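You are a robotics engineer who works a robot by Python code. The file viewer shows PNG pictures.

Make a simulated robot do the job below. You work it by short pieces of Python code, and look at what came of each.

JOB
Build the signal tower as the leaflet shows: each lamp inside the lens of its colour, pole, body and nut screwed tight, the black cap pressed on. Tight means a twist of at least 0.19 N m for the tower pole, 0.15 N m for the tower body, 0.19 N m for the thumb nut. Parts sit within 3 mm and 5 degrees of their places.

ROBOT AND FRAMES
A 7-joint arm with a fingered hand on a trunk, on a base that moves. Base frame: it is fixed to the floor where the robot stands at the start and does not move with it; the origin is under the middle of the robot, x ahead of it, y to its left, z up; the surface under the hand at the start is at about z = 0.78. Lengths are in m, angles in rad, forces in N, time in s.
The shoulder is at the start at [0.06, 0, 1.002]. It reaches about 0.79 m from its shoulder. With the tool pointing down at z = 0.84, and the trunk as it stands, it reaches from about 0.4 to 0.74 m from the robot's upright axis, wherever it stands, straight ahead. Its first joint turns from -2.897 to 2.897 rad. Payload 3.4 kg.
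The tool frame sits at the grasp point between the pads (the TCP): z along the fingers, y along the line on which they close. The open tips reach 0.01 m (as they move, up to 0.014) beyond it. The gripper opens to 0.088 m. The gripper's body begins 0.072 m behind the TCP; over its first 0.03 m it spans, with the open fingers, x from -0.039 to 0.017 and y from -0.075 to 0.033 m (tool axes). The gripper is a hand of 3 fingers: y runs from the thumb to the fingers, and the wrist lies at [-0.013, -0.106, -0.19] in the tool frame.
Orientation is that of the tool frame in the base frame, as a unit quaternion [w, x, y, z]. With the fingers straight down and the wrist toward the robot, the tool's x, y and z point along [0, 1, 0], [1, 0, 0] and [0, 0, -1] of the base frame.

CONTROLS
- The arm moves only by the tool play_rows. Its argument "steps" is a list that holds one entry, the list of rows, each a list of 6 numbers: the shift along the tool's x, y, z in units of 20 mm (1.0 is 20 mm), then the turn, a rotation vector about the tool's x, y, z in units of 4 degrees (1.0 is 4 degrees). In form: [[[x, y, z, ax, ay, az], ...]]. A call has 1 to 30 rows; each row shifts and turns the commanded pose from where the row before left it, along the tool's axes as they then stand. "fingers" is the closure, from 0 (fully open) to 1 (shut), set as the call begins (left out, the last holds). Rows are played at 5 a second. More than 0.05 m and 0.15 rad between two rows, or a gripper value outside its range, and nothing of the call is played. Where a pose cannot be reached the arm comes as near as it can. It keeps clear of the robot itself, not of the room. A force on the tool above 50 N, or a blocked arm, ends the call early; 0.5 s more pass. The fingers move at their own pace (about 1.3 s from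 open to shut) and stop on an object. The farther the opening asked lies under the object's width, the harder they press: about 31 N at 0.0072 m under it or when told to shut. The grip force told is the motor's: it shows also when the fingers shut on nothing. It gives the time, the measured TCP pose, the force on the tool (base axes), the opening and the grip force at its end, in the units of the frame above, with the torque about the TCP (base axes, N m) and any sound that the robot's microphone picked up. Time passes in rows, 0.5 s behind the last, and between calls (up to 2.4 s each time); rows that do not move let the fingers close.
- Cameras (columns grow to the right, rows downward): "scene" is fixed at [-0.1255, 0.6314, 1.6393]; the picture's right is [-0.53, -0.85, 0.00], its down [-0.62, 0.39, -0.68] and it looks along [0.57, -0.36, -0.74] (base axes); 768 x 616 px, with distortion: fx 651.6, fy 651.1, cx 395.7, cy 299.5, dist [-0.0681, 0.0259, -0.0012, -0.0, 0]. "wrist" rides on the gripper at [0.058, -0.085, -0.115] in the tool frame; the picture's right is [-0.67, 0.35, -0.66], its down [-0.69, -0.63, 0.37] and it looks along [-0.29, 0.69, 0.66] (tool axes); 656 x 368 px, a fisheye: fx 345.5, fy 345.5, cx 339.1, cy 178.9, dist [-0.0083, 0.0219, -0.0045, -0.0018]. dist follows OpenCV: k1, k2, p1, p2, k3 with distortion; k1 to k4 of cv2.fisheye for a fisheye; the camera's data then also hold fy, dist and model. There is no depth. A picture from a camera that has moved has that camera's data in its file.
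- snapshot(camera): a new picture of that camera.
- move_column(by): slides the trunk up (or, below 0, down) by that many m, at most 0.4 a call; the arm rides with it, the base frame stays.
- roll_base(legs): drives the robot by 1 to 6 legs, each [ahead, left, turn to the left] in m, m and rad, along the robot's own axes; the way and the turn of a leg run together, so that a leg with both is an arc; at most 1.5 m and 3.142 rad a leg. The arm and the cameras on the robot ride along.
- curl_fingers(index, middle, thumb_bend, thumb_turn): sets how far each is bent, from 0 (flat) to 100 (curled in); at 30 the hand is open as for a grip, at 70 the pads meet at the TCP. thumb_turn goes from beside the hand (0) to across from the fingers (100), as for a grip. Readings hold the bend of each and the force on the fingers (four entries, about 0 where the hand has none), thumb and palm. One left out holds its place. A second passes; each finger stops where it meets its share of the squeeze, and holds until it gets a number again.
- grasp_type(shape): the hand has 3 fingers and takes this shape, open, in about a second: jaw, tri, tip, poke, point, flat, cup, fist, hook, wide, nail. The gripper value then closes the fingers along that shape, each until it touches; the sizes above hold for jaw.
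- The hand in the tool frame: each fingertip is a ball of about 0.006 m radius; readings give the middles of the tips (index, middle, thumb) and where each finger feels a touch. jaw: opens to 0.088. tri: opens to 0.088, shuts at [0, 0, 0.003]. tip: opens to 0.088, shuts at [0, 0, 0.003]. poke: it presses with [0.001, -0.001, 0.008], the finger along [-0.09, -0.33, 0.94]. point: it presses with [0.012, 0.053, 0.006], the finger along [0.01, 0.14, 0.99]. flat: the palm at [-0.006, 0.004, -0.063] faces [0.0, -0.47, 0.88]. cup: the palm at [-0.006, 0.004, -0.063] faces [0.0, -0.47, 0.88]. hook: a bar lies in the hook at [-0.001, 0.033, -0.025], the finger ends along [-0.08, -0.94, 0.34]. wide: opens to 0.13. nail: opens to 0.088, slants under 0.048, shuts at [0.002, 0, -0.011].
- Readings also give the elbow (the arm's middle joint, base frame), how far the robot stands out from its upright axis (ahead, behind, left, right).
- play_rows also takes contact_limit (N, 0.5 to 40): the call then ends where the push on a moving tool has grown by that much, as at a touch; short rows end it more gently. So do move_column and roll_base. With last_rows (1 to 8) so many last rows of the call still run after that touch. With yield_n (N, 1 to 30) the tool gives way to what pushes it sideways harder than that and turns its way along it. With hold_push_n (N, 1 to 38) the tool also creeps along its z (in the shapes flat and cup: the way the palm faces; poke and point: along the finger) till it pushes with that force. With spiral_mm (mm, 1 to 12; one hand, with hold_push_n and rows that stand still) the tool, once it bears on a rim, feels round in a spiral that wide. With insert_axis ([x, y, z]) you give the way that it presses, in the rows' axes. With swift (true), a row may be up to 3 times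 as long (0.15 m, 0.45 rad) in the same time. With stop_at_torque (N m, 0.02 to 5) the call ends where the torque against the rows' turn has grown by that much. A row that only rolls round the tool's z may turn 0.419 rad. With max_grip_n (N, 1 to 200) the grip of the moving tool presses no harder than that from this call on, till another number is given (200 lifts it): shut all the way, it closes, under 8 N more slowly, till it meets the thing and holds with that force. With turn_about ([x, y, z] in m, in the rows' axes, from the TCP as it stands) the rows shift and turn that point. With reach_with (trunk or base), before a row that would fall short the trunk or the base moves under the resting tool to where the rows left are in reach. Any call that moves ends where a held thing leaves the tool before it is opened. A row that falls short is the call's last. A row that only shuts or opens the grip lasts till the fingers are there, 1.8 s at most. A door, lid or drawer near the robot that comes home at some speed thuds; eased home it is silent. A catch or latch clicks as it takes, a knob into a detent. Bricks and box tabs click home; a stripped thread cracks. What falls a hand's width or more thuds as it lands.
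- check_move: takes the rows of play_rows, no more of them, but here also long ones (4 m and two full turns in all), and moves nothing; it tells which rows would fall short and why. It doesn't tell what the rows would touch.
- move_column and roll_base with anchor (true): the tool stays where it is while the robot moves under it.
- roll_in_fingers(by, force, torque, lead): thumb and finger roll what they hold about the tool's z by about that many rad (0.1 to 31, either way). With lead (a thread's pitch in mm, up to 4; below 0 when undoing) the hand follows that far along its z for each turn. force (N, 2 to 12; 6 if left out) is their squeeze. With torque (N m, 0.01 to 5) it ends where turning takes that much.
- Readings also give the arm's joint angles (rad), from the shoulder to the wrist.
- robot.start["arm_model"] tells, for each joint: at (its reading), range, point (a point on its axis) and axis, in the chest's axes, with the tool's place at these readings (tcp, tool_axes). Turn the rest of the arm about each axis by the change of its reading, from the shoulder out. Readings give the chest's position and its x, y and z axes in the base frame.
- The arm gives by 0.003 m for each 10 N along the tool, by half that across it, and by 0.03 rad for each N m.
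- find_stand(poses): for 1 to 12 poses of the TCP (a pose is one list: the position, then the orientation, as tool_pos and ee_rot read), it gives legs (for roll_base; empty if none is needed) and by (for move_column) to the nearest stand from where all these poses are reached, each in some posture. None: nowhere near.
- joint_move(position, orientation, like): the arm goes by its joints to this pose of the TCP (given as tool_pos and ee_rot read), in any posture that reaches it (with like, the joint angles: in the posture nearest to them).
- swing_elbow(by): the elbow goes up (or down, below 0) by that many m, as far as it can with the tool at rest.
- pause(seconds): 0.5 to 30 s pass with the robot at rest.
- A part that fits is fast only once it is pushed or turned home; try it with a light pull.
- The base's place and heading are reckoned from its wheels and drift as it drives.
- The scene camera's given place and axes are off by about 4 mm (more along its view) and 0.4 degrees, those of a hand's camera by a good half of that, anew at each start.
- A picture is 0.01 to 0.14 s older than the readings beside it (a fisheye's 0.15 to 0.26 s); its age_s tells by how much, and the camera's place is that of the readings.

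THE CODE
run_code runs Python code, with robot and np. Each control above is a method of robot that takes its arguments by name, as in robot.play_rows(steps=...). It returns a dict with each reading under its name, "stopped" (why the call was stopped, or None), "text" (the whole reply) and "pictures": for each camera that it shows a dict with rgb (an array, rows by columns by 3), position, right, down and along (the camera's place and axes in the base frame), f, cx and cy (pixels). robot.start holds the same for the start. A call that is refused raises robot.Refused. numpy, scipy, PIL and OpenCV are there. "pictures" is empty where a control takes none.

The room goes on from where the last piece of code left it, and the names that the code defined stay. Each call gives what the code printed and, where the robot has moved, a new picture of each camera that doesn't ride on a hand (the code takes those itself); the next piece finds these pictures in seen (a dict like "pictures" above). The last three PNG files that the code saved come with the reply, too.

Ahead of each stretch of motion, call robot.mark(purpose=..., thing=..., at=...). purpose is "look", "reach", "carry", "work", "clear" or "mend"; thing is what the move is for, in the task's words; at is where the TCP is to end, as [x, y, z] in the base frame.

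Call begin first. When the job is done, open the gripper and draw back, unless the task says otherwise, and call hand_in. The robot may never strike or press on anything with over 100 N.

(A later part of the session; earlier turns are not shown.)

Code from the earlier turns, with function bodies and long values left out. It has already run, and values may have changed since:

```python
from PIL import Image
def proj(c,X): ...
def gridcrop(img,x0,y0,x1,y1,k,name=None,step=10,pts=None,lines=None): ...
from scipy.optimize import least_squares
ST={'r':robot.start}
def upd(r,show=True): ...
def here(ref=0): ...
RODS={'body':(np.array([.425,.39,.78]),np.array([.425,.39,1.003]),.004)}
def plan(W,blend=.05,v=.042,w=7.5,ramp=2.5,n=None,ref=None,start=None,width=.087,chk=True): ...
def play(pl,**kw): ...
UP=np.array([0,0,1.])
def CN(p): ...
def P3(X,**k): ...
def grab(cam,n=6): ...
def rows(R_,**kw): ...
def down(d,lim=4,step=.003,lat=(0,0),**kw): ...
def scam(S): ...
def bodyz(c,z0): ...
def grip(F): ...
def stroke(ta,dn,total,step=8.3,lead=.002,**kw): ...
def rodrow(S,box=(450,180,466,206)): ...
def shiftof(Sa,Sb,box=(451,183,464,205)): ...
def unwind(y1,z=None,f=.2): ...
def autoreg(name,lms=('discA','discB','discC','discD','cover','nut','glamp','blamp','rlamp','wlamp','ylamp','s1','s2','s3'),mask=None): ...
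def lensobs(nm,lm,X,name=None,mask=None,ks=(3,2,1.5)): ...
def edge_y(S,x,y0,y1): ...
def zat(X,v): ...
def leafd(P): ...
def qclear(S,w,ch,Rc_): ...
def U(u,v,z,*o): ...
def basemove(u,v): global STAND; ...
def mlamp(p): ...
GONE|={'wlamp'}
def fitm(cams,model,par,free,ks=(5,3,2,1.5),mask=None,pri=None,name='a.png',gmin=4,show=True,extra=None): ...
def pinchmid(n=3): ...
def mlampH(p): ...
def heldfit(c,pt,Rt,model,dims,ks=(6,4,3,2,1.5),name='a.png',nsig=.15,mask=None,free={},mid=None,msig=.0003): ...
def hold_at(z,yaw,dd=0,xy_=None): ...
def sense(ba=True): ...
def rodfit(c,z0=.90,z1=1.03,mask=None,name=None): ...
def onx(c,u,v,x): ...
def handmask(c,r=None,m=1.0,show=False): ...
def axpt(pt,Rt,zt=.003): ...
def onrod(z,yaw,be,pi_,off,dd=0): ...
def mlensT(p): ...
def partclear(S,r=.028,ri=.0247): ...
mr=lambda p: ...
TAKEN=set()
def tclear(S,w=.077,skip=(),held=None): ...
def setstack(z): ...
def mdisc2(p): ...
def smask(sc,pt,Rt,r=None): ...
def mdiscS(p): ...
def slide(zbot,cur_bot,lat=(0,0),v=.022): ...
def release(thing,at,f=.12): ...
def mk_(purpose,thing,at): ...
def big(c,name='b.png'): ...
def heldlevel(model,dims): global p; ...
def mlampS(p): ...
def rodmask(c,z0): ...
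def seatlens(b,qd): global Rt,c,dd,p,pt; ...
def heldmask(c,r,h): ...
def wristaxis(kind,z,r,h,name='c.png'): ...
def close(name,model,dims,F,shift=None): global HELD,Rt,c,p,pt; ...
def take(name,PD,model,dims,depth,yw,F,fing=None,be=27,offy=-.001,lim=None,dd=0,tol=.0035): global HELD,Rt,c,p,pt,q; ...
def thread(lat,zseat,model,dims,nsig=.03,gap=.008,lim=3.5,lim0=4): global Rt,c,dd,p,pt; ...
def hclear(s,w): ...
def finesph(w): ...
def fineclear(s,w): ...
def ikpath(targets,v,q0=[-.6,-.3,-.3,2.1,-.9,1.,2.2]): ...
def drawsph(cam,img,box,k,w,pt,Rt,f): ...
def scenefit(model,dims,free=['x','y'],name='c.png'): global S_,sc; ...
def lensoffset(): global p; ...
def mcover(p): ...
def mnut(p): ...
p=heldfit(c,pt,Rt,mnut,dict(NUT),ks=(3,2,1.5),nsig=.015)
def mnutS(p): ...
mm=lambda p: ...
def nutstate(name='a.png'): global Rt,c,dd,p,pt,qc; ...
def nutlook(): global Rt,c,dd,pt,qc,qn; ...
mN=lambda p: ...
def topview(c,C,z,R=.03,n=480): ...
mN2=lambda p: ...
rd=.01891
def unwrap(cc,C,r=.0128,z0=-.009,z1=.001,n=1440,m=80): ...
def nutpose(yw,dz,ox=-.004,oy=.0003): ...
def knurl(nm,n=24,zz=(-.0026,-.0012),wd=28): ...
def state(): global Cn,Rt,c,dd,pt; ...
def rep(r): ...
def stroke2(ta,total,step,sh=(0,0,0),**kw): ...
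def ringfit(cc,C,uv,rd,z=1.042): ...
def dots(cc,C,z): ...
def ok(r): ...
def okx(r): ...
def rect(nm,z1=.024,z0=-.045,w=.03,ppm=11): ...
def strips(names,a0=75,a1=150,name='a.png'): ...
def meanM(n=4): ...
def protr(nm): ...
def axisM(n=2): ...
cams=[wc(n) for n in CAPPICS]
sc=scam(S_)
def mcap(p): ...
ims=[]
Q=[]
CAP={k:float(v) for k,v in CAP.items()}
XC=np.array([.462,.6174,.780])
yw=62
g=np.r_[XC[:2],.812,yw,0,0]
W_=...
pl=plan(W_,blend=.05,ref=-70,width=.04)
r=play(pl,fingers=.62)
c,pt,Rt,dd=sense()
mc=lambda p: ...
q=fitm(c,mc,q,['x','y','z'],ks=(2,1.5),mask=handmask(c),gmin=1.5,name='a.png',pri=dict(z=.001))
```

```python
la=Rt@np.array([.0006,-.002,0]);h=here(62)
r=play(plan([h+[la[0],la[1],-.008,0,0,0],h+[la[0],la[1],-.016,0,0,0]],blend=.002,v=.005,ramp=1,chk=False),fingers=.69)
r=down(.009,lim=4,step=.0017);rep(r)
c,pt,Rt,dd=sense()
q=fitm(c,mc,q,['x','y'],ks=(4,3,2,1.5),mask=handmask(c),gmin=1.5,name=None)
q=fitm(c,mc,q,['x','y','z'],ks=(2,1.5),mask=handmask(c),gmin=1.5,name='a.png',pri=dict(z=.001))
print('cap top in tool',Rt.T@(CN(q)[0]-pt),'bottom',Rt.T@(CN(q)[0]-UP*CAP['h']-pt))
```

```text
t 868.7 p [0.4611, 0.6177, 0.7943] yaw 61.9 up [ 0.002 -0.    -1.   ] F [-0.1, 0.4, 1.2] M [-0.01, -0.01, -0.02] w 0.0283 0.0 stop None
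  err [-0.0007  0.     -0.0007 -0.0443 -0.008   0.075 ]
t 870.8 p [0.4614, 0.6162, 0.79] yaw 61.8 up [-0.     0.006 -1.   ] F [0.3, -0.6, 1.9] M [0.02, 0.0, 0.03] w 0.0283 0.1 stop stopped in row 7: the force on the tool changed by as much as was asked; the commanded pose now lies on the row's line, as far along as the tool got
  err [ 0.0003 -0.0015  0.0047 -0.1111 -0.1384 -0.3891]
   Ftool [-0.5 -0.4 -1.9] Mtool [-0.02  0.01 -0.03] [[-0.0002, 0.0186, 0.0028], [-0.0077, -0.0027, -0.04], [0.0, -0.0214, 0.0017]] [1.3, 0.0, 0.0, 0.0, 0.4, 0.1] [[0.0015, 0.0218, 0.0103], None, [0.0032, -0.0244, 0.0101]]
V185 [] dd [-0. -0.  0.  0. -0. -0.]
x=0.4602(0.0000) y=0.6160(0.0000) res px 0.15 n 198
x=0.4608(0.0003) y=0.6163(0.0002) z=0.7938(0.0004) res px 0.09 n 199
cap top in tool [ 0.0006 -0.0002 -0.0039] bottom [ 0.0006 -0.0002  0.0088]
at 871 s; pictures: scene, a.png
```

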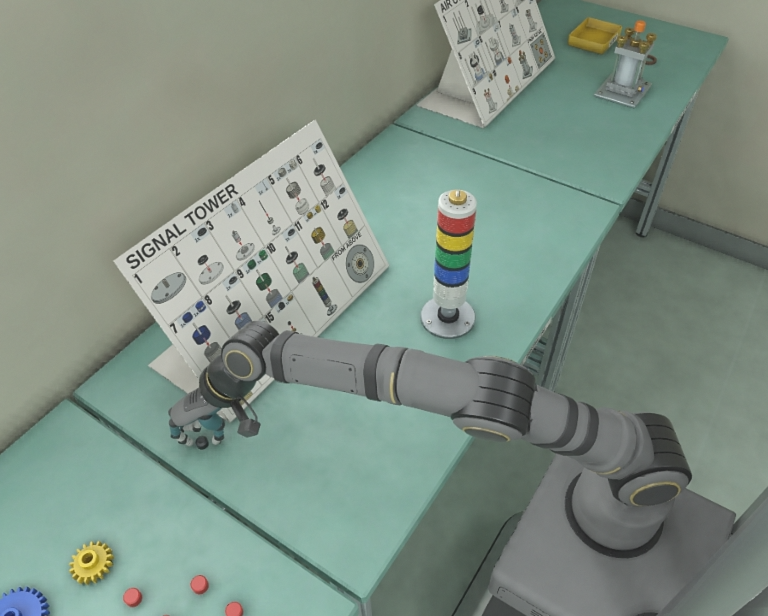

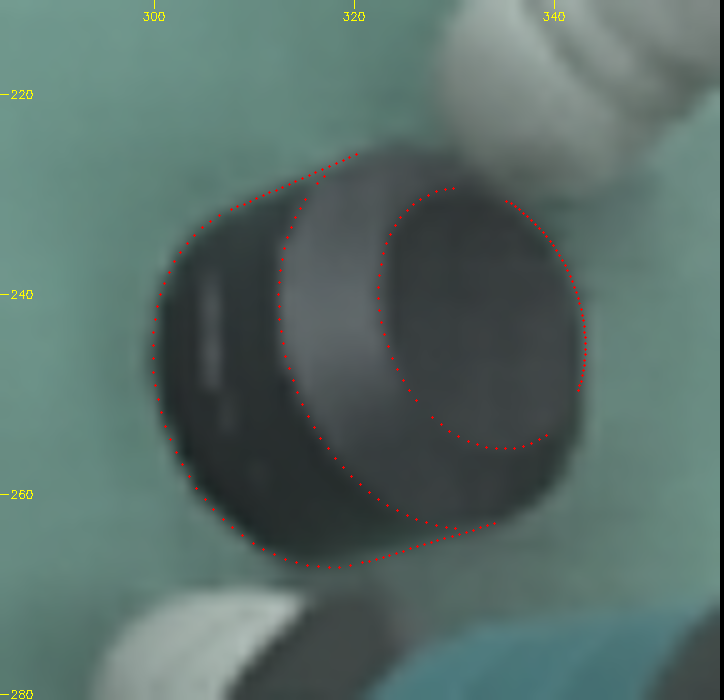

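```python
CAP={k:v*1.007 for k,v in CAP.items()}
r=rows([[0,0,-.0003/.02,0,0,0],[0]*6],fingers=1,max_grip_n=8);k=0
while r['grip_force']<5.6 and k<3:r=rows([[0]*6]);k+=1
rep(r)
c,pt,Rt,dd=sense()
q=fitm(c,mc,dict(q,**CAP),['x','y'],ks=(4,3,2,1.5),mask=handmask(c),gmin=1.5,name=None)
q=fitm(c,mc,q,['x','y','z','nx','ny'],ks=(2,1.5),mask=handmask(c),gmin=1.5,name='a.png',pri=dict(z=.001,nx=.05,ny=.05))
print('cap top in tool',Rt.T@(CN(q)[0]-pt))
```

```text
t 872.2 p [0.4611, 0.6164, 0.7901] yaw 61.8 up [-0.001  0.004 -1.   ] F [0.6, 0.1, 0.6] M [0.02, 0.01, -0.03] w 0.0152 7.8 stop None
   Ftool [-0.5  0.4 -0.6] Mtool [-0.01  0.02  0.03] [[0.0008, 0.0119, 0.0026], [-0.0067, -0.0025, -0.0441], [0.0005, -0.014, 0.0023]] [7.7, 0.0, 0.0, 0.0, 6.7, 0.0] [[0.0005, 0.0103, 0.004], None, [-0.0001, -0.0085, 0.0018]]
V186 [] dd [-0. -0.  0.  0. -0. -0.]
x=0.4606(0.0001) y=0.6158(0.0001) res px 0.19 n 143
Traceback (most recent call last):
  File "code271", line 7, in <module>
    q=fitm(c,mc,q,['x','y','z','nx','ny'],ks=(2,1.5),mask=handmask(c),gmin=1.5,name='a.png',pri=dict(z=.001,nx=.05,ny=.05))
  File "code83", line 31, in fitm
    s=least_squares(f,[par[a] for a in free],x_scale=.001);par.update(zip(free,s.x))
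                       ~~~^^^
KeyError: 'nx'
at 872 s; pictures: scene
```

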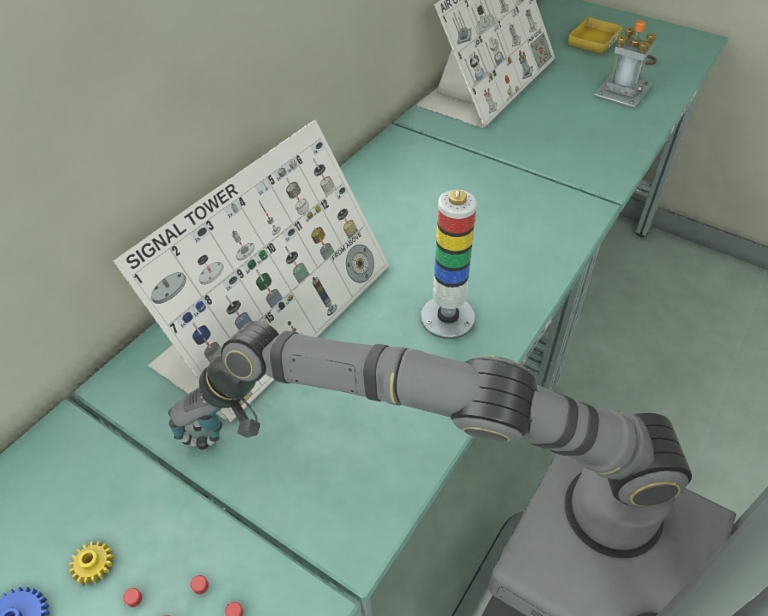

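```python
q=fitm(c,mc,dict(q,nx=0.,ny=0.),['x','y','z','nx','ny'],ks=(2,1.5),mask=handmask(c),gmin=1.5,name='a.png',pri=dict(z=.0007,nx=.05,ny=.05))
C_,N_=CN(q);N_=N_/np.linalg.norm(N_)
HELD=dict(top=Rt.T@(C_-pt),ax=Rt.T@UP,h=CAP['h']);HELD['bot']=HELD['top']-HELD['ax']*CAP['h'];print(HELD,Rt.T@N_)
GONE.add('cap');TAKEN.add('cap')
NT=np.array([.4706,.1600]);h=here(62);yt=15
g=hold_at(1.064,yt,xy_=NT);print(g)
W_=[h+[0,0,.03,0,0,0],np.r_[.432,.597,.868,62,0,0],np.r_[.378,.46,.975,48,0,0],np.r_[.41,.27,1.085,25,0,0],g+[-.006,.012,.016,0,0,0],g]
pl=plan(W_,blend=.04,ref=62,width=.018)
for s in pl[0][::2]:print(s.round(3),fineclear(s,.018))
partclear(pl[0],r=.009,ri=0)
```

```text
x=0.4609(0.0004) y=0.6159(0.0002) z=0.7935(0.0005) nx=0.0213(0.0103) ny=0.0099(0.0129) res px 0.14 n 146
{'top': array([-0.    , -0.0004, -0.0035]), 'ax': array([-0.0009,  0.0034, -1.    ]), 'h': 0.01278183162274869, 'bot': array([ 0.    , -0.0005,  0.0093])} [-0.015   0.0222 -0.9996]
[ 0.471   0.1601  1.0733 15.     -0.0524 -0.195 ]
clear {'leaf': (0.029, 0, 3), 'tower': (0.011, 17, 9), 'stack': (0.01, 17, 9)} ikerr 0.0000 j6 0.82 q [ 0.37 -0.04 -0.08  1.23  0.17  1.33 -0.26]
18 rows; every row is in reach
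fingertips at the last pose, as now bent (base frame): [[0.484, 0.166, 1.071], [0.472, 0.154, 1.118], [0.46, 0.158, 1.072]]
[ 0.461  0.616  0.802 61.79  -0.052 -0.192] stack 0.271(32) rod 0.296(32) plate 0.309 leaf 0.030(24)
[ 0.437  0.598  0.86  61.624 -0.012 -0.043] stack 0.258(32) rod 0.283(32) plate 0.333 leaf 0.058(11)
[ 0.412  0.545  0.908 56.704  0.     0.   ] stack 0.226(32) rod 0.248(32) plate 0.336 leaf 0.095(11)
[ 0.389  0.487  0.954 50.808  0.     0.   ] stack 0.207(32) rod 0.225(32) plate 0.313 leaf 0.154(11)
[ 0.384  0.424  0.996 43.701  0.     0.   ] stack 0.190(33) rod 0.207(33) plate 0.292 leaf 0.200(11)
[ 0.395  0.359  1.034 35.755  0.     0.   ] stack 0.158(34) rod 0.172(34) plate 0.280 leaf 0.232(11)
[ 0.406  0.293  1.071 27.809 -0.    -0.001] stack 0.115(16) rod 0.133(13) plate 0.286 leaf 0.265(11)
[ 0.435  0.225  1.087 20.407 -0.024 -0.09 ] stack 0.056(0) rod 0.069(0) plate 0.286 leaf 0.273(3)
[ 0.467  0.168  1.081 15.221 -0.051 -0.191] stack 0.029(16) rod 0.019(16) plate 0.279 leaf 0.264(3)
part-rod clearance 0.0070 at row 16
at 872 s; pictures: scene, a.png
```

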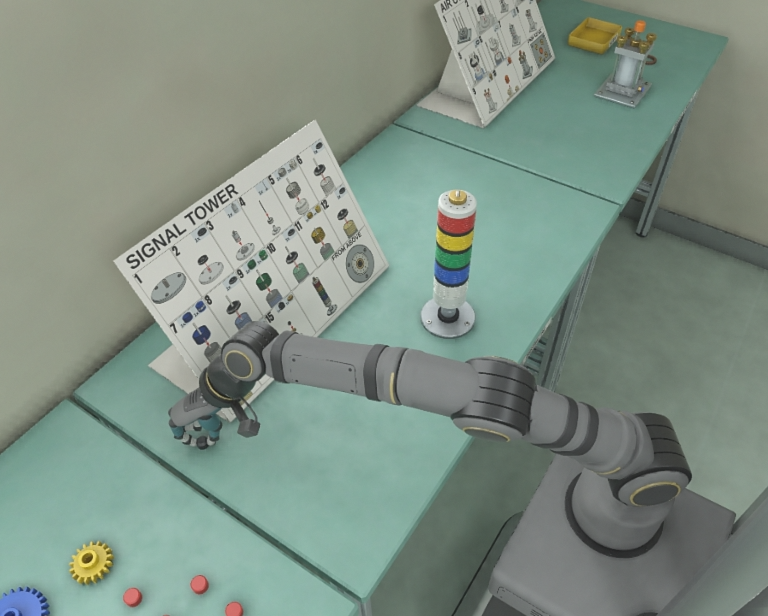

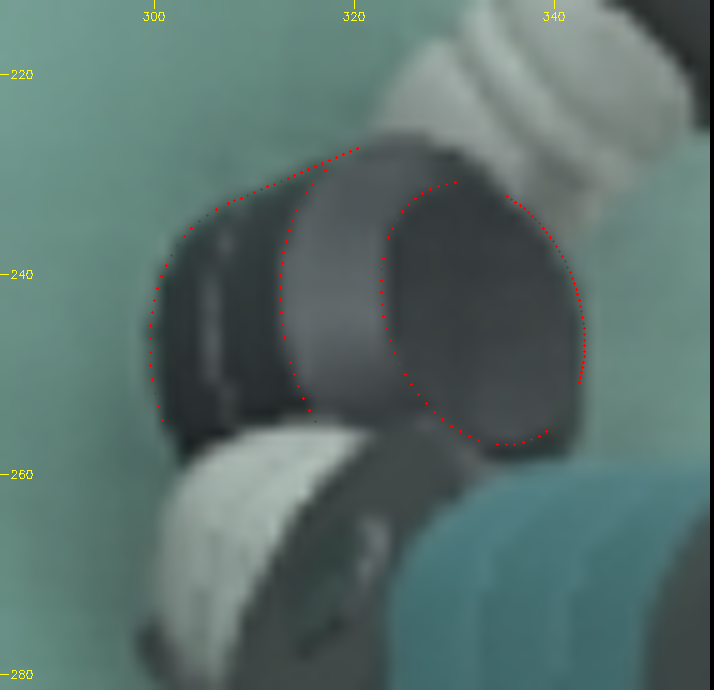

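```python
g=hold_at(1.065,yt,xy_=NT)
W_=[h+[0,0,.03,0,0,0],np.r_[.432,.597,.868,62,0,0],np.r_[.378,.46,.975,48,0,0],np.r_[.41,.27,1.088,25,0,0],g+[-.006,.012,.016,0,0,0],g]
pl=plan(W_,blend=.04,v=.036,ramp=3,ref=62,width=.018)
mk_('carry','black cap',hold_at(1.051,yt,xy_=NT))
r=play(pl);rep(r)
def capstate(fitcap=True):
    global c,pt,Rt,dd,Cn,p
    c,pt,Rt,dd=sense();nm=ST['nm'];hm=handmask(c)
    if fitcap:
        Nw=Rt@HELD['ax'];M=pt+Rt@np.array([.0003,-.0003,.003])
        def ex(p):
            C,N=CN(p);N=N/np.linalg.norm(N);d=M-C;return (d-(d@N)*N)/.0005
        p=fitm(c,mcap,P3(pt+Rt@HELD['top'],nx=Nw[0]/Nw[2],ny=Nw[1]/Nw[2],**CAP),['x','y','z','nx','ny'],ks=(3,2,1.5),mask=hm,gmin=1.5,name='a.png',pri=dict(nx=.06,ny=.06),extra=ex)
        C,N_=CN(p);N_=N_/np.linalg.norm(N_);HELD.update(top=Rt.T@(C-pt),ax=Rt.T@N_);HELD['bot']=HELD['top']-HELD['ax']*CAP['h']
    em=heldmask(c,.0092,CAP['h']);mk=lambda P:hm(P)|em(P)
    q_=fitm(c,lambda p:mN(p)[:4],P3(np.r_[NT,1.0508]),['x','y'],ks=(5,4,3,2,1.5),mask=mk,gmin=2,name='b.png',show=False)
    C=CN(q_)[0];uv=dots(c,C,1.042);x,f=ringfit(c,C,uv,rd)
    def P(x):
        a=np.radians(np.arange(12)*30+x[2]);return proj(c,np.c_[x[0]+rd*np.cos(a),x[1]+rd*np.sin(a),np.full(12,x[3])])
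    x0=np.r_[x,1.042];idx=[np.argmin(np.linalg.norm(P(x0)-u,axis=1)) for u in uv]
    s=least_squares(lambda x:np.r_[(P(x)[idx]-uv).ravel()/.08,(x[3]-1.042)/.0008],x0,x_scale=[.001,.001,3,.001]);z=s.x[3]
    Cn=c['position']+(C-c['position'])*(z-c['position'][2])/(1.042-c['position'][2])
    b=pt+Rt@HELD['bot'];print(len(uv),'dots %.1f'%x[2],'held top',HELD['top'].round(4),'axis world',(Rt@HELD['ax']).round(3),'\n bottom - nut top',(b-Cn).round(4),'(pose z)',(b-C).round(4));return b-Cn
e=capstate()
```

```text
clear {'leaf': (0.028, 0, 3), 'tower': (0.012, 20, 9), 'stack': (0.011, 20, 9)} ikerr 0.0000 j6 0.81 q [ 0.38 -0.04 -0.06  1.22  0.17  1.33 -0.26]
21 rows; every row is in reach
fingertips at the last pose, as now bent (base frame): [[0.484, 0.165, 1.072], [0.472, 0.154, 1.119], [0.46, 0.158, 1.073]]
t 877.0 p [0.4737, 0.1612, 1.0753] yaw 15.1 up [-0.002  0.001 -1.   ] F [0.1, 0.0, 0.3] M [0.01, -0.02, 0.02] w 0.0152 7.9 stop None
  err [ 0.0027  0.0011  0.001   0.1144 -0.0385  0.1253]
   Ftool [-0.   0.1 -0.3] Mtool [-0.02  0.   -0.02] [[0.0012, 0.0133, 0.003], [-0.0075, -0.0025, -0.0493], [0.001, -0.0131, 0.0022]] [6.6, 0.0, 0.0, 0.0, 6.5, 0.1] [[0.0011, 0.0086, 0.0031], None, [0.0005, -0.0079, 0.0017]]
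V187 ['s1', 's3'] dd [ 0.0005 -0.0001  0.0002  0.0004 -0.0376 -0.0722]
x=0.4731(0.0004) y=0.1618(0.0001) z=1.0789(0.0004) nx=0.0441(0.0134) ny=0.0010(0.0096) res px 0.10 n 148
9 dots -7.5 held top [ 0.0005  0.0003 -0.0036] axis world [0.044 0.001 0.999] 
 bottom - nut top [0.0008 0.0022 0.016 ] (pose z) [0.0013 0.002  0.0153]
at 877 s; pictures: scene, a.png, b.png
```

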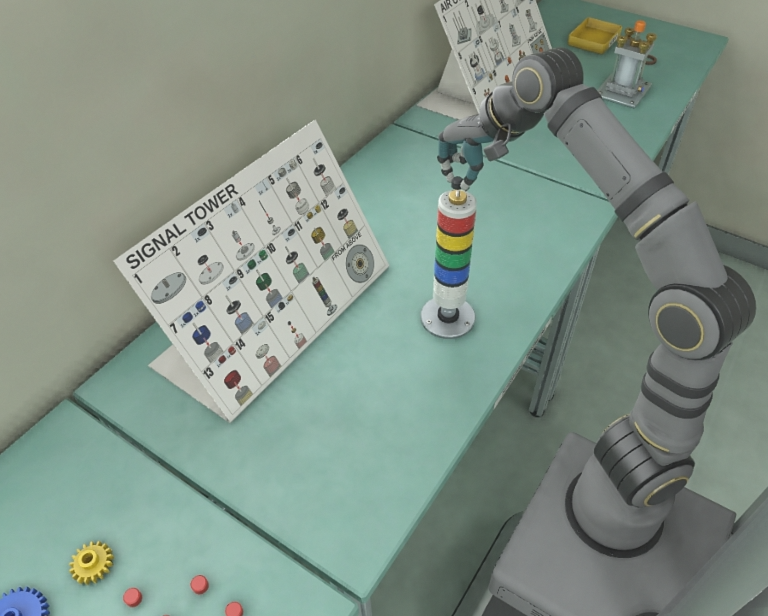

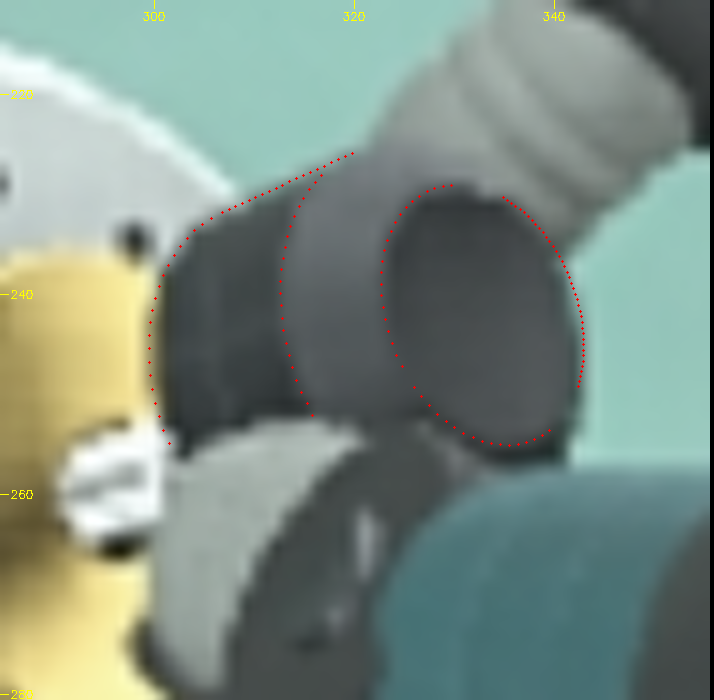

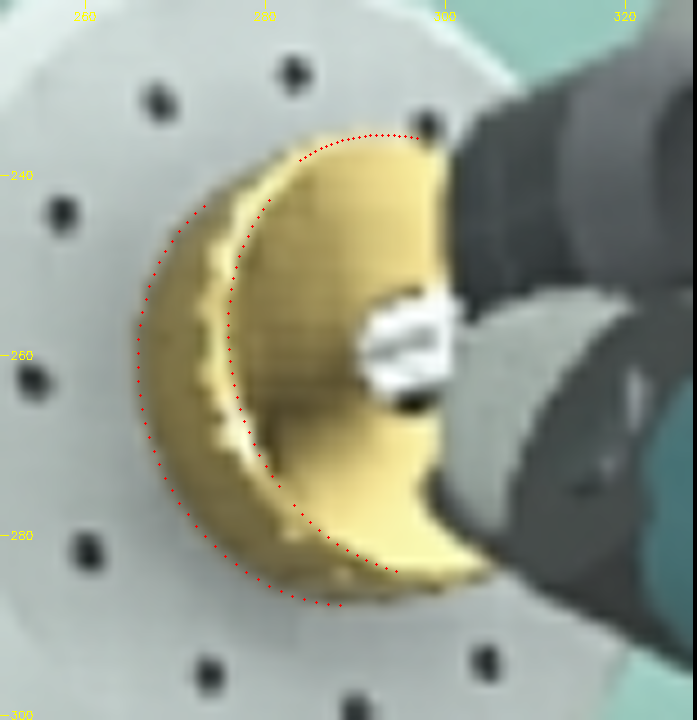

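```python
HELD.update(top=np.array([.0003,0,-.0035]),ax=np.array([-.001,.003,-1.]));HELD['bot']=HELD['top']-HELD['ax']*CAP['h']
h=here(15)
r=play(plan([h+[-.0012,-.0021,-.005,0,0,0],h+[-.0012,-.0021,-.0075,0,0,0]],blend=.002,v=.003,ramp=1,chk=False));rep(r)
e=capstate()
sc=scam(grab('scene',6));Image.fromarray(gridcrop(sc['rgb'],430,160,490,225,12,None,step=20)).save('c.png')
```

```text
t 878.9 p [0.4705, 0.1588, 1.067] yaw 15.1 up [-0.002  0.001 -1.   ] F [0.0, 0.2, -0.4] M [0.03, -0.02, 0.01] w 0.0152 8.8 stop None
  err [-0.0018 -0.0003 -0.001  -0.0258 -0.0152 -0.0331]
   Ftool [0.2 0.1 0.4] Mtool [-0.03  0.02 -0.01] [[0.0012, 0.0133, 0.003], [-0.0075, -0.0025, -0.0493], [0.001, -0.0131, 0.0022]] [6.6, 0.0, 0.0, 0.0, 6.7, 0.1] [[0.001, 0.0092, 0.0027], None, [0.0009, -0.0077, 0.0024]]
V188 ['s1', 's3'] dd [-0.0003  0.     -0.0001 -0.0015  0.017   0.0354]
x=0.4715(0.0004) y=0.1596(0.0001) z=1.0710(0.0004) nx=0.0420(0.0142) ny=0.0028(0.0097) res px 0.11 n 147
8 dots -7.3 held top [ 0.0005  0.0002 -0.0036] axis world [0.042 0.003 0.999] 
 bottom - nut top [ 0.0005 -0.0005  0.008 ] (pose z) [ 0.0009 -0.0007  0.0075]
at 879 s; pictures: scene, a.png, b.png, c.png
```

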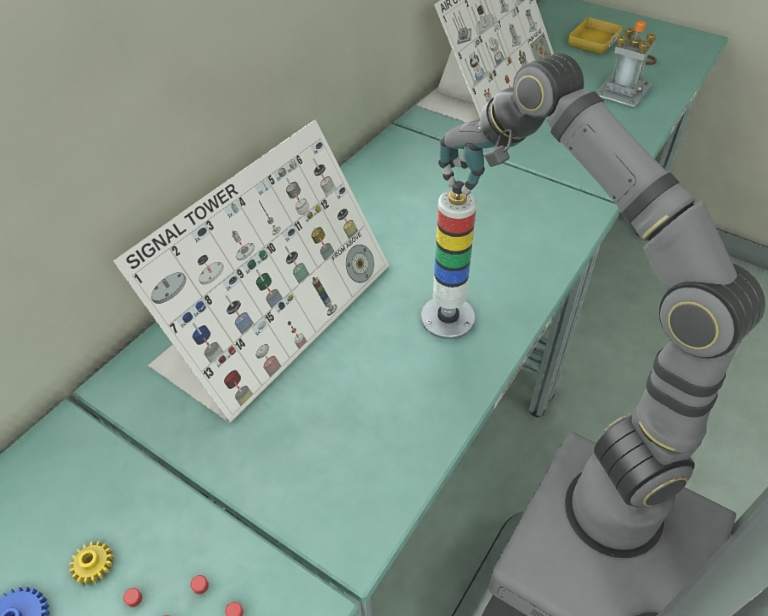

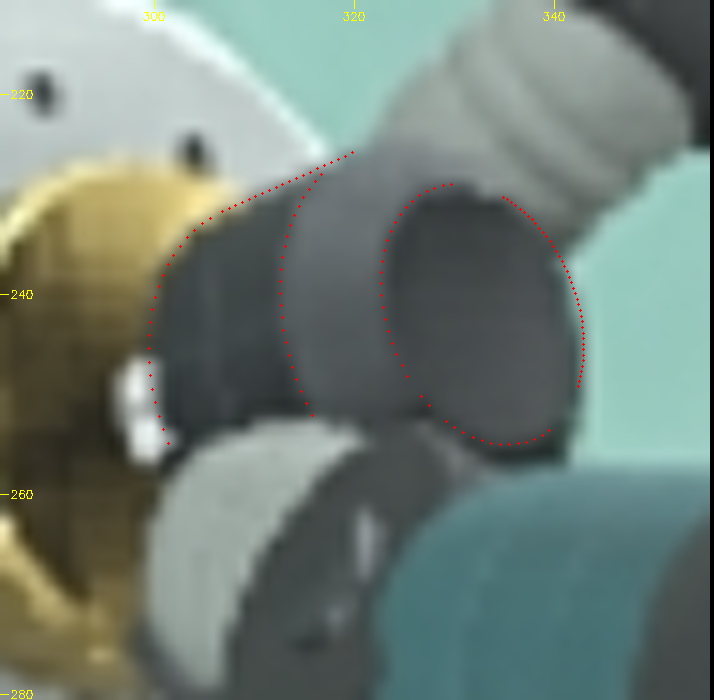

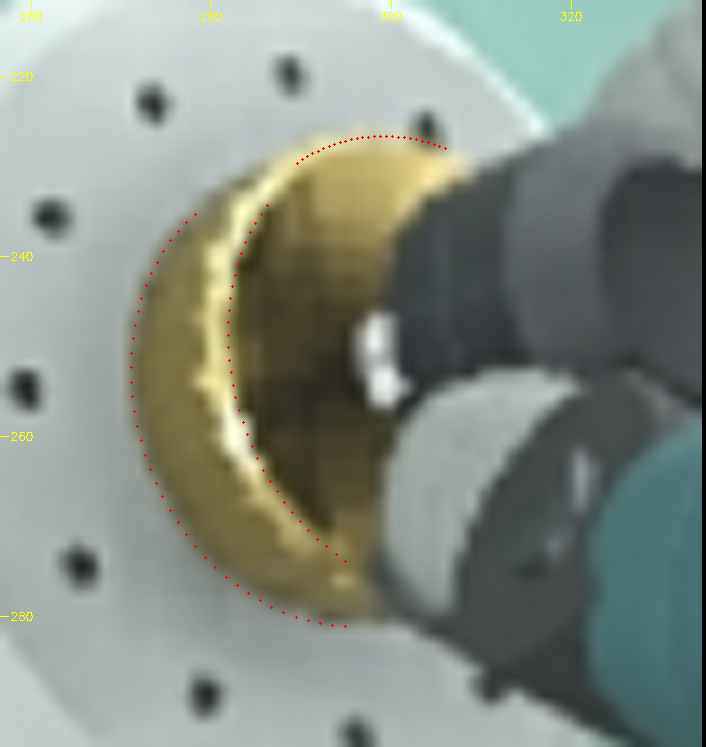

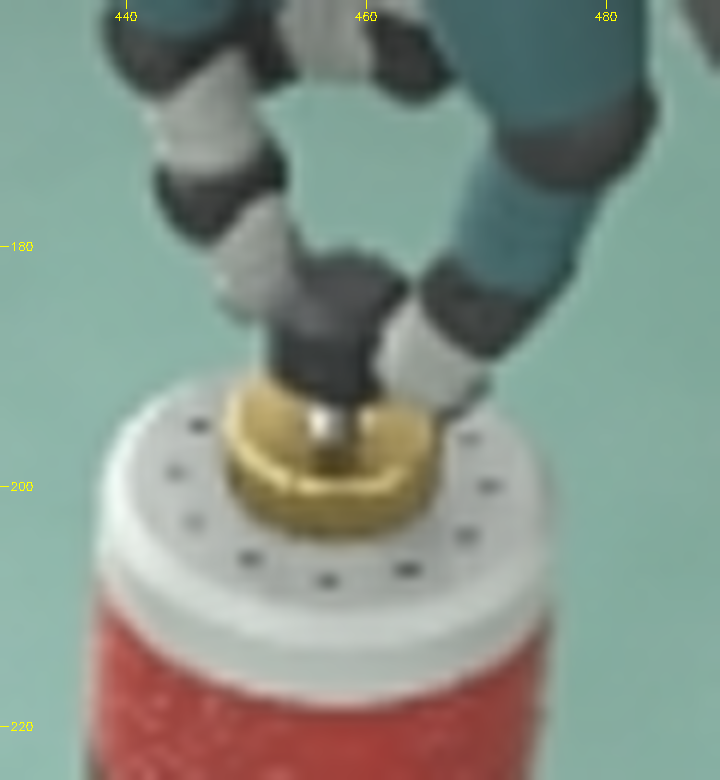

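```python
r=down(.009,lim=4,step=.0012,lat=(-.0007,.0005));rep(r);print([l for l in r['text'].split('\n') if 'sound' in l])
e=capstate()
sc=scam(grab('scene',6));Image.fromarray(gridcrop(sc['rgb'],430,160,490,225,12,None,step=20)).save('c.png')
```

```text
t 881.0 p [0.4709, 0.1595, 1.0642] yaw 15.2 up [-0.     0.003 -1.   ] F [0.1, 0.6, 2.8] M [0.0, 0.01, 0.02] w 0.0128 7.7 stop stopped in row 8: the force on the tool changed by as much as was asked; the commanded pose now lies on the row's line, as far along as the tool got
  err [ 0.0005 -0.0001  0.0059  0.0336  0.122  -0.158 ]
   Ftool [ 0.6  0.3 -2.8] Mtool [ 0.01  0.   -0.02] [[-0.0006, 0.0117, 0.0028], [-0.0068, -0.0014, -0.0502], [-0.0001, -0.0122, 0.0018]] [7.3, 0.1, 0.0, 0.0, 6.6, 0.1] [[0.0001, 0.0095, 0.003], None, [0.0003, -0.0097, 0.0033]]
[]
V189 ['s1', 's3'] dd [-0.0001 -0.0003  0.     -0.0116 -0.0394  0.0258]
x=0.4705(0.0004) y=0.1591(0.0001) z=1.0677(0.0004) nx=0.0172(0.0135) ny=-0.0067(0.0100) res px 0.15 n 148
6 dots -7.4 held top [ 0.0001 -0.0003 -0.0037] axis world [ 0.017 -0.007  1.   ] 
 bottom - nut top [-0.0002 -0.0002  0.0034] (pose z) [-0.0008 -0.      0.0042]
at 881 s; pictures: scene, a.png, b.png, c.png
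```

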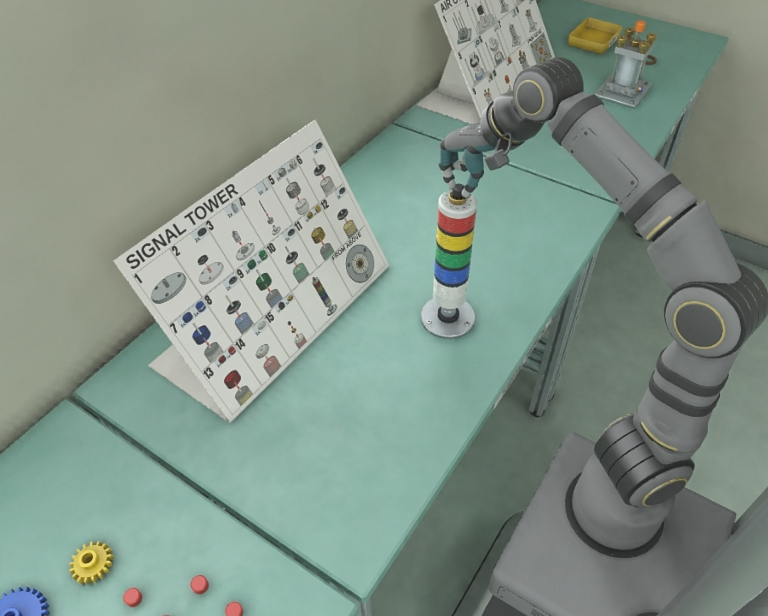

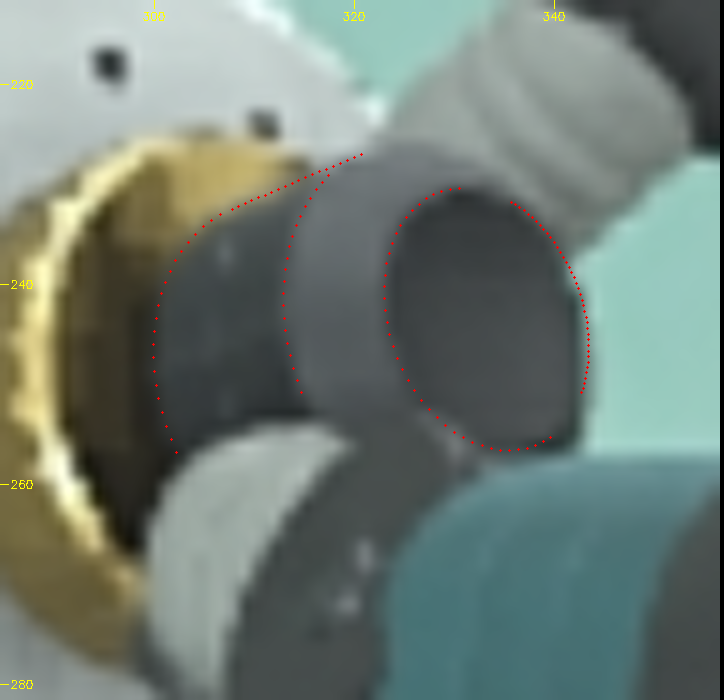

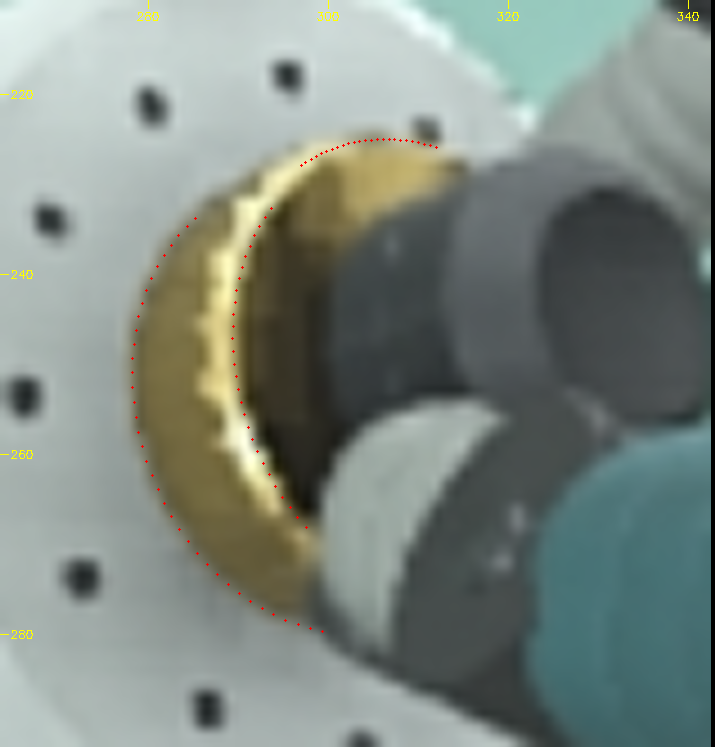

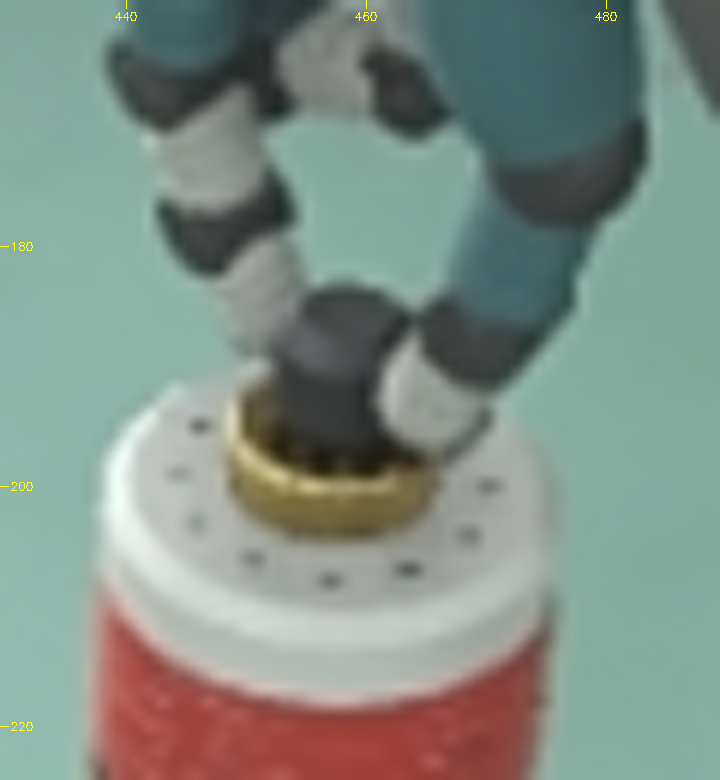

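```python
mk_('work','black cap',here(15)[:3]-[0,0,.004])
r=rows([[0]*6]*7,max_grip_n=15,hold_push_n=9);rep(r);print(r['text'].split('\n')[-3:])
e=capstate()
sc=scam(grab('scene',6));Image.fromarray(gridcrop(sc['rgb'],430,160,490,225,12,None,step=20)).save('c.png')
```

```text
t 882.9 p [0.4696, 0.1584, 1.0609] yaw 15.0 up [-0.003  0.002 -1.   ] F [1.4, -1.1, 7.6] M [-0.01, 0.04, -0.01] w 0.0134 15.1 stop None
   Ftool [-0.7  1.2 -5.8] Mtool [0.04 0.   0.01] [[-0.0006, 0.0117, 0.0028], [-0.0068, -0.0014, -0.0502], [0.0053, -0.0122, 0.0024]] [15.8, 0.1, 0.1, 0.0, 14.4, 0.1] [[0.0012, 0.0092, 0.0033], None, [0.0038, -0.008, 0.0018]]
['stands out: [0.473, 0.27, 0.277, 0.278]', 'chest position: [0.0161, 0.0999, 0.8535]', 'chest axes: [[0.9082, 0.4185, 0.0009], [-0.4185, 0.9082, -0.0003], [-0.0009, -0.0001, 1.0]]']
V190 ['s1', 's3'] dd [-0.0003 -0.0001 -0.0001 -0.0066  0.0047  0.042 ]
x=0.4698(0.0004) y=0.1603(0.0001) z=1.0667(0.0004) nx=-0.0131(0.0179) ny=0.0060(0.0103) res px 0.17 n 136
8 dots -7.3 held top [ 0.002   0.0002 -0.0059] axis world [-0.013  0.006  1.   ] 
 bottom - nut top [-0.0002 -0.0003  0.0031] (pose z) [-0.0003 -0.0003  0.0032]
at 883 s; pictures: scene, a.png, b.png, c.png
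```

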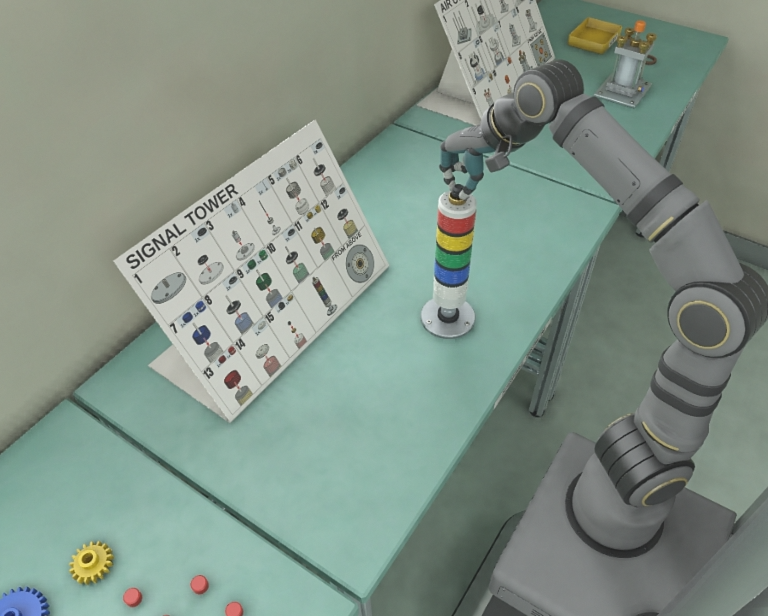

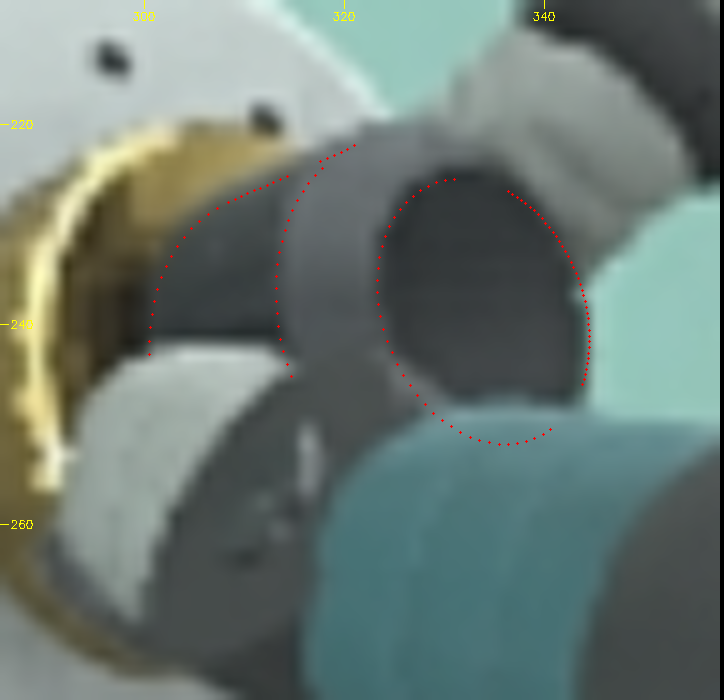

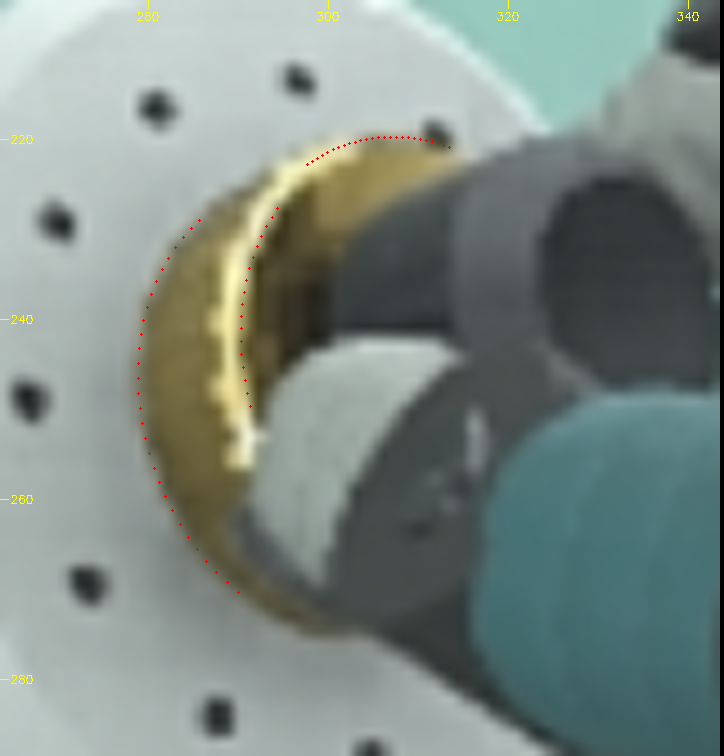

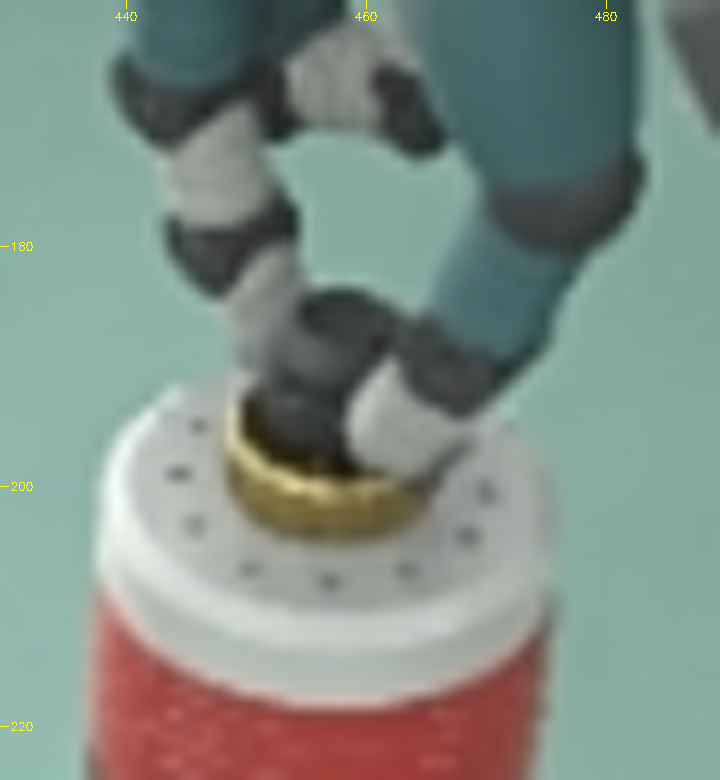

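```python
CT=pt+Rt@HELD['top'];print(CT,Cn)
mk_('reach','black cap',CT+[0,0,.008])
r=rows([[0]*6]*2,fingers=.68,max_grip_n=200);rep(r)
r=rows([[0,0,-.006/.02,0,0,0],[0,0,-.011/.02,0,0,0],[0,0,-.007/.02,0,0,0]])
r=upd(robot.grasp_type(shape='poke'));rep(r)
def capfree(name='a.png'):
    global c,pt,Rt,dd,Cn,p
    c,pt,Rt,dd=sense();hm=handmask(c) if ST['r']['shape']!='poke' else (lambda P:np.zeros(len(P),bool))
    mn=lambda p:[(CN(p)[0],UP,.0128,0,(75,120)),(CN(p)[0],UP,.0128,0,(240,285)),(CN(p)[0],UP,.0123,0,(-60,60)),(CN(p)[0],UP,.0128,-.0089,(-70,70))]
    q_=fitm(c,mn,P3(np.r_[NT,1.0508]),['x','y'],ks=(5,4,3,2,1.5),mask=hm,gmin=2,name=None,show=False)
    C=CN(q_)[0];Cn=C
    p=fitm(c,mcap,P3([C[0],C[1],CT[2]],nx=0.,ny=0.,**CAP),['z'],ks=(5,4,3,2),mask=hm,gmin=1.5,name=None,show=False)
    def ex(p):
        A,N_=CN(p);b=A-N_/np.linalg.norm(N_)*.008;return (b[:2]-C[:2])/.0001
    p=fitm(c,mcap,p,['x','y','z','nx','ny'],ks=(2,1.5),mask=hm,gmin=1.5,name=name,pri=dict(nx=.05,ny=.05),extra=ex)
    print('cap gap %.4f'%(p['z']-CAP['h']-C[2]),'cap top in tool',Rt.T@(CN(p)[0]-pt));return CN(p)[0]
CT=capfree();Image.fromarray(gridcrop(c['rgb'],230,170,400,330,5,None,step=20)).save('b.png')
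sc=scam(grab('scene',6));Image.fromarray(gridcrop(sc['rgb'],425,140,495,225,10,None,step=20)).save('c.png')
```

```text
[0.4698 0.1603 1.0667] [0.4702 0.1605 1.0509]
t 885.2 p [0.4719, 0.1597, 1.0629] yaw 15.2 up [-0.003  0.002 -1.   ] F [-0.5, -0.5, -0.1] M [0.01, 0.03, -0.03] w 0.0277 0.2 stop None
   Ftool [ 0.4  0.2 -0.5] Mtool [0.03 0.02 0.03] [[-0.0004, 0.0201, 0.0037], [-0.0068, -0.0029, -0.0401], [-0.0002, -0.0207, 0.0031]] [0.1, 0.0, 0.0, 0.0, 0.1, 0.0] None
t 886.3 p [0.472, 0.159, 1.0819] yaw 15.2 up [-0.003  0.002 -1.   ] F [-0.4, -0.5, 0.5] M [0.01, 0.02, 0.02] w 0.0284 0.0 stop None
t 887.9 p [0.4721, 0.159, 1.0819] yaw 15.2 up [-0.003  0.002 -1.   ] F [0.3, -0.4, -1.4] M [-0.01, 0.02, 0.01] w 0.0 0.0 stop None
   Ftool [-0.5  0.2  1.4] Mtool [ 0.02 -0.   -0.01] [[0.0009, 0.0051, 0.0039], [-0.0081, -0.0022, -0.0352], [0.0093, 0.0022, -0.0315]] [0.0, 0.0, 0.0, 0.1, 0.0, 0.0] None
V191 ['s1', 's3'] dd [ 0.0004 -0.0003  0.0002 -0.0099 -0.0651 -0.0536]
x=0.4710(0.0001) y=0.1597(0.0001) z=1.0677(0.0002) nx=-0.0263(0.0121) ny=-0.0285(0.0111) res px 0.21 n 203
cap gap 0.0041 cap top in tool [ 0.0004 -0.      0.0132]
at 888 s; pictures: scene, a.png, b.png, c.png
```

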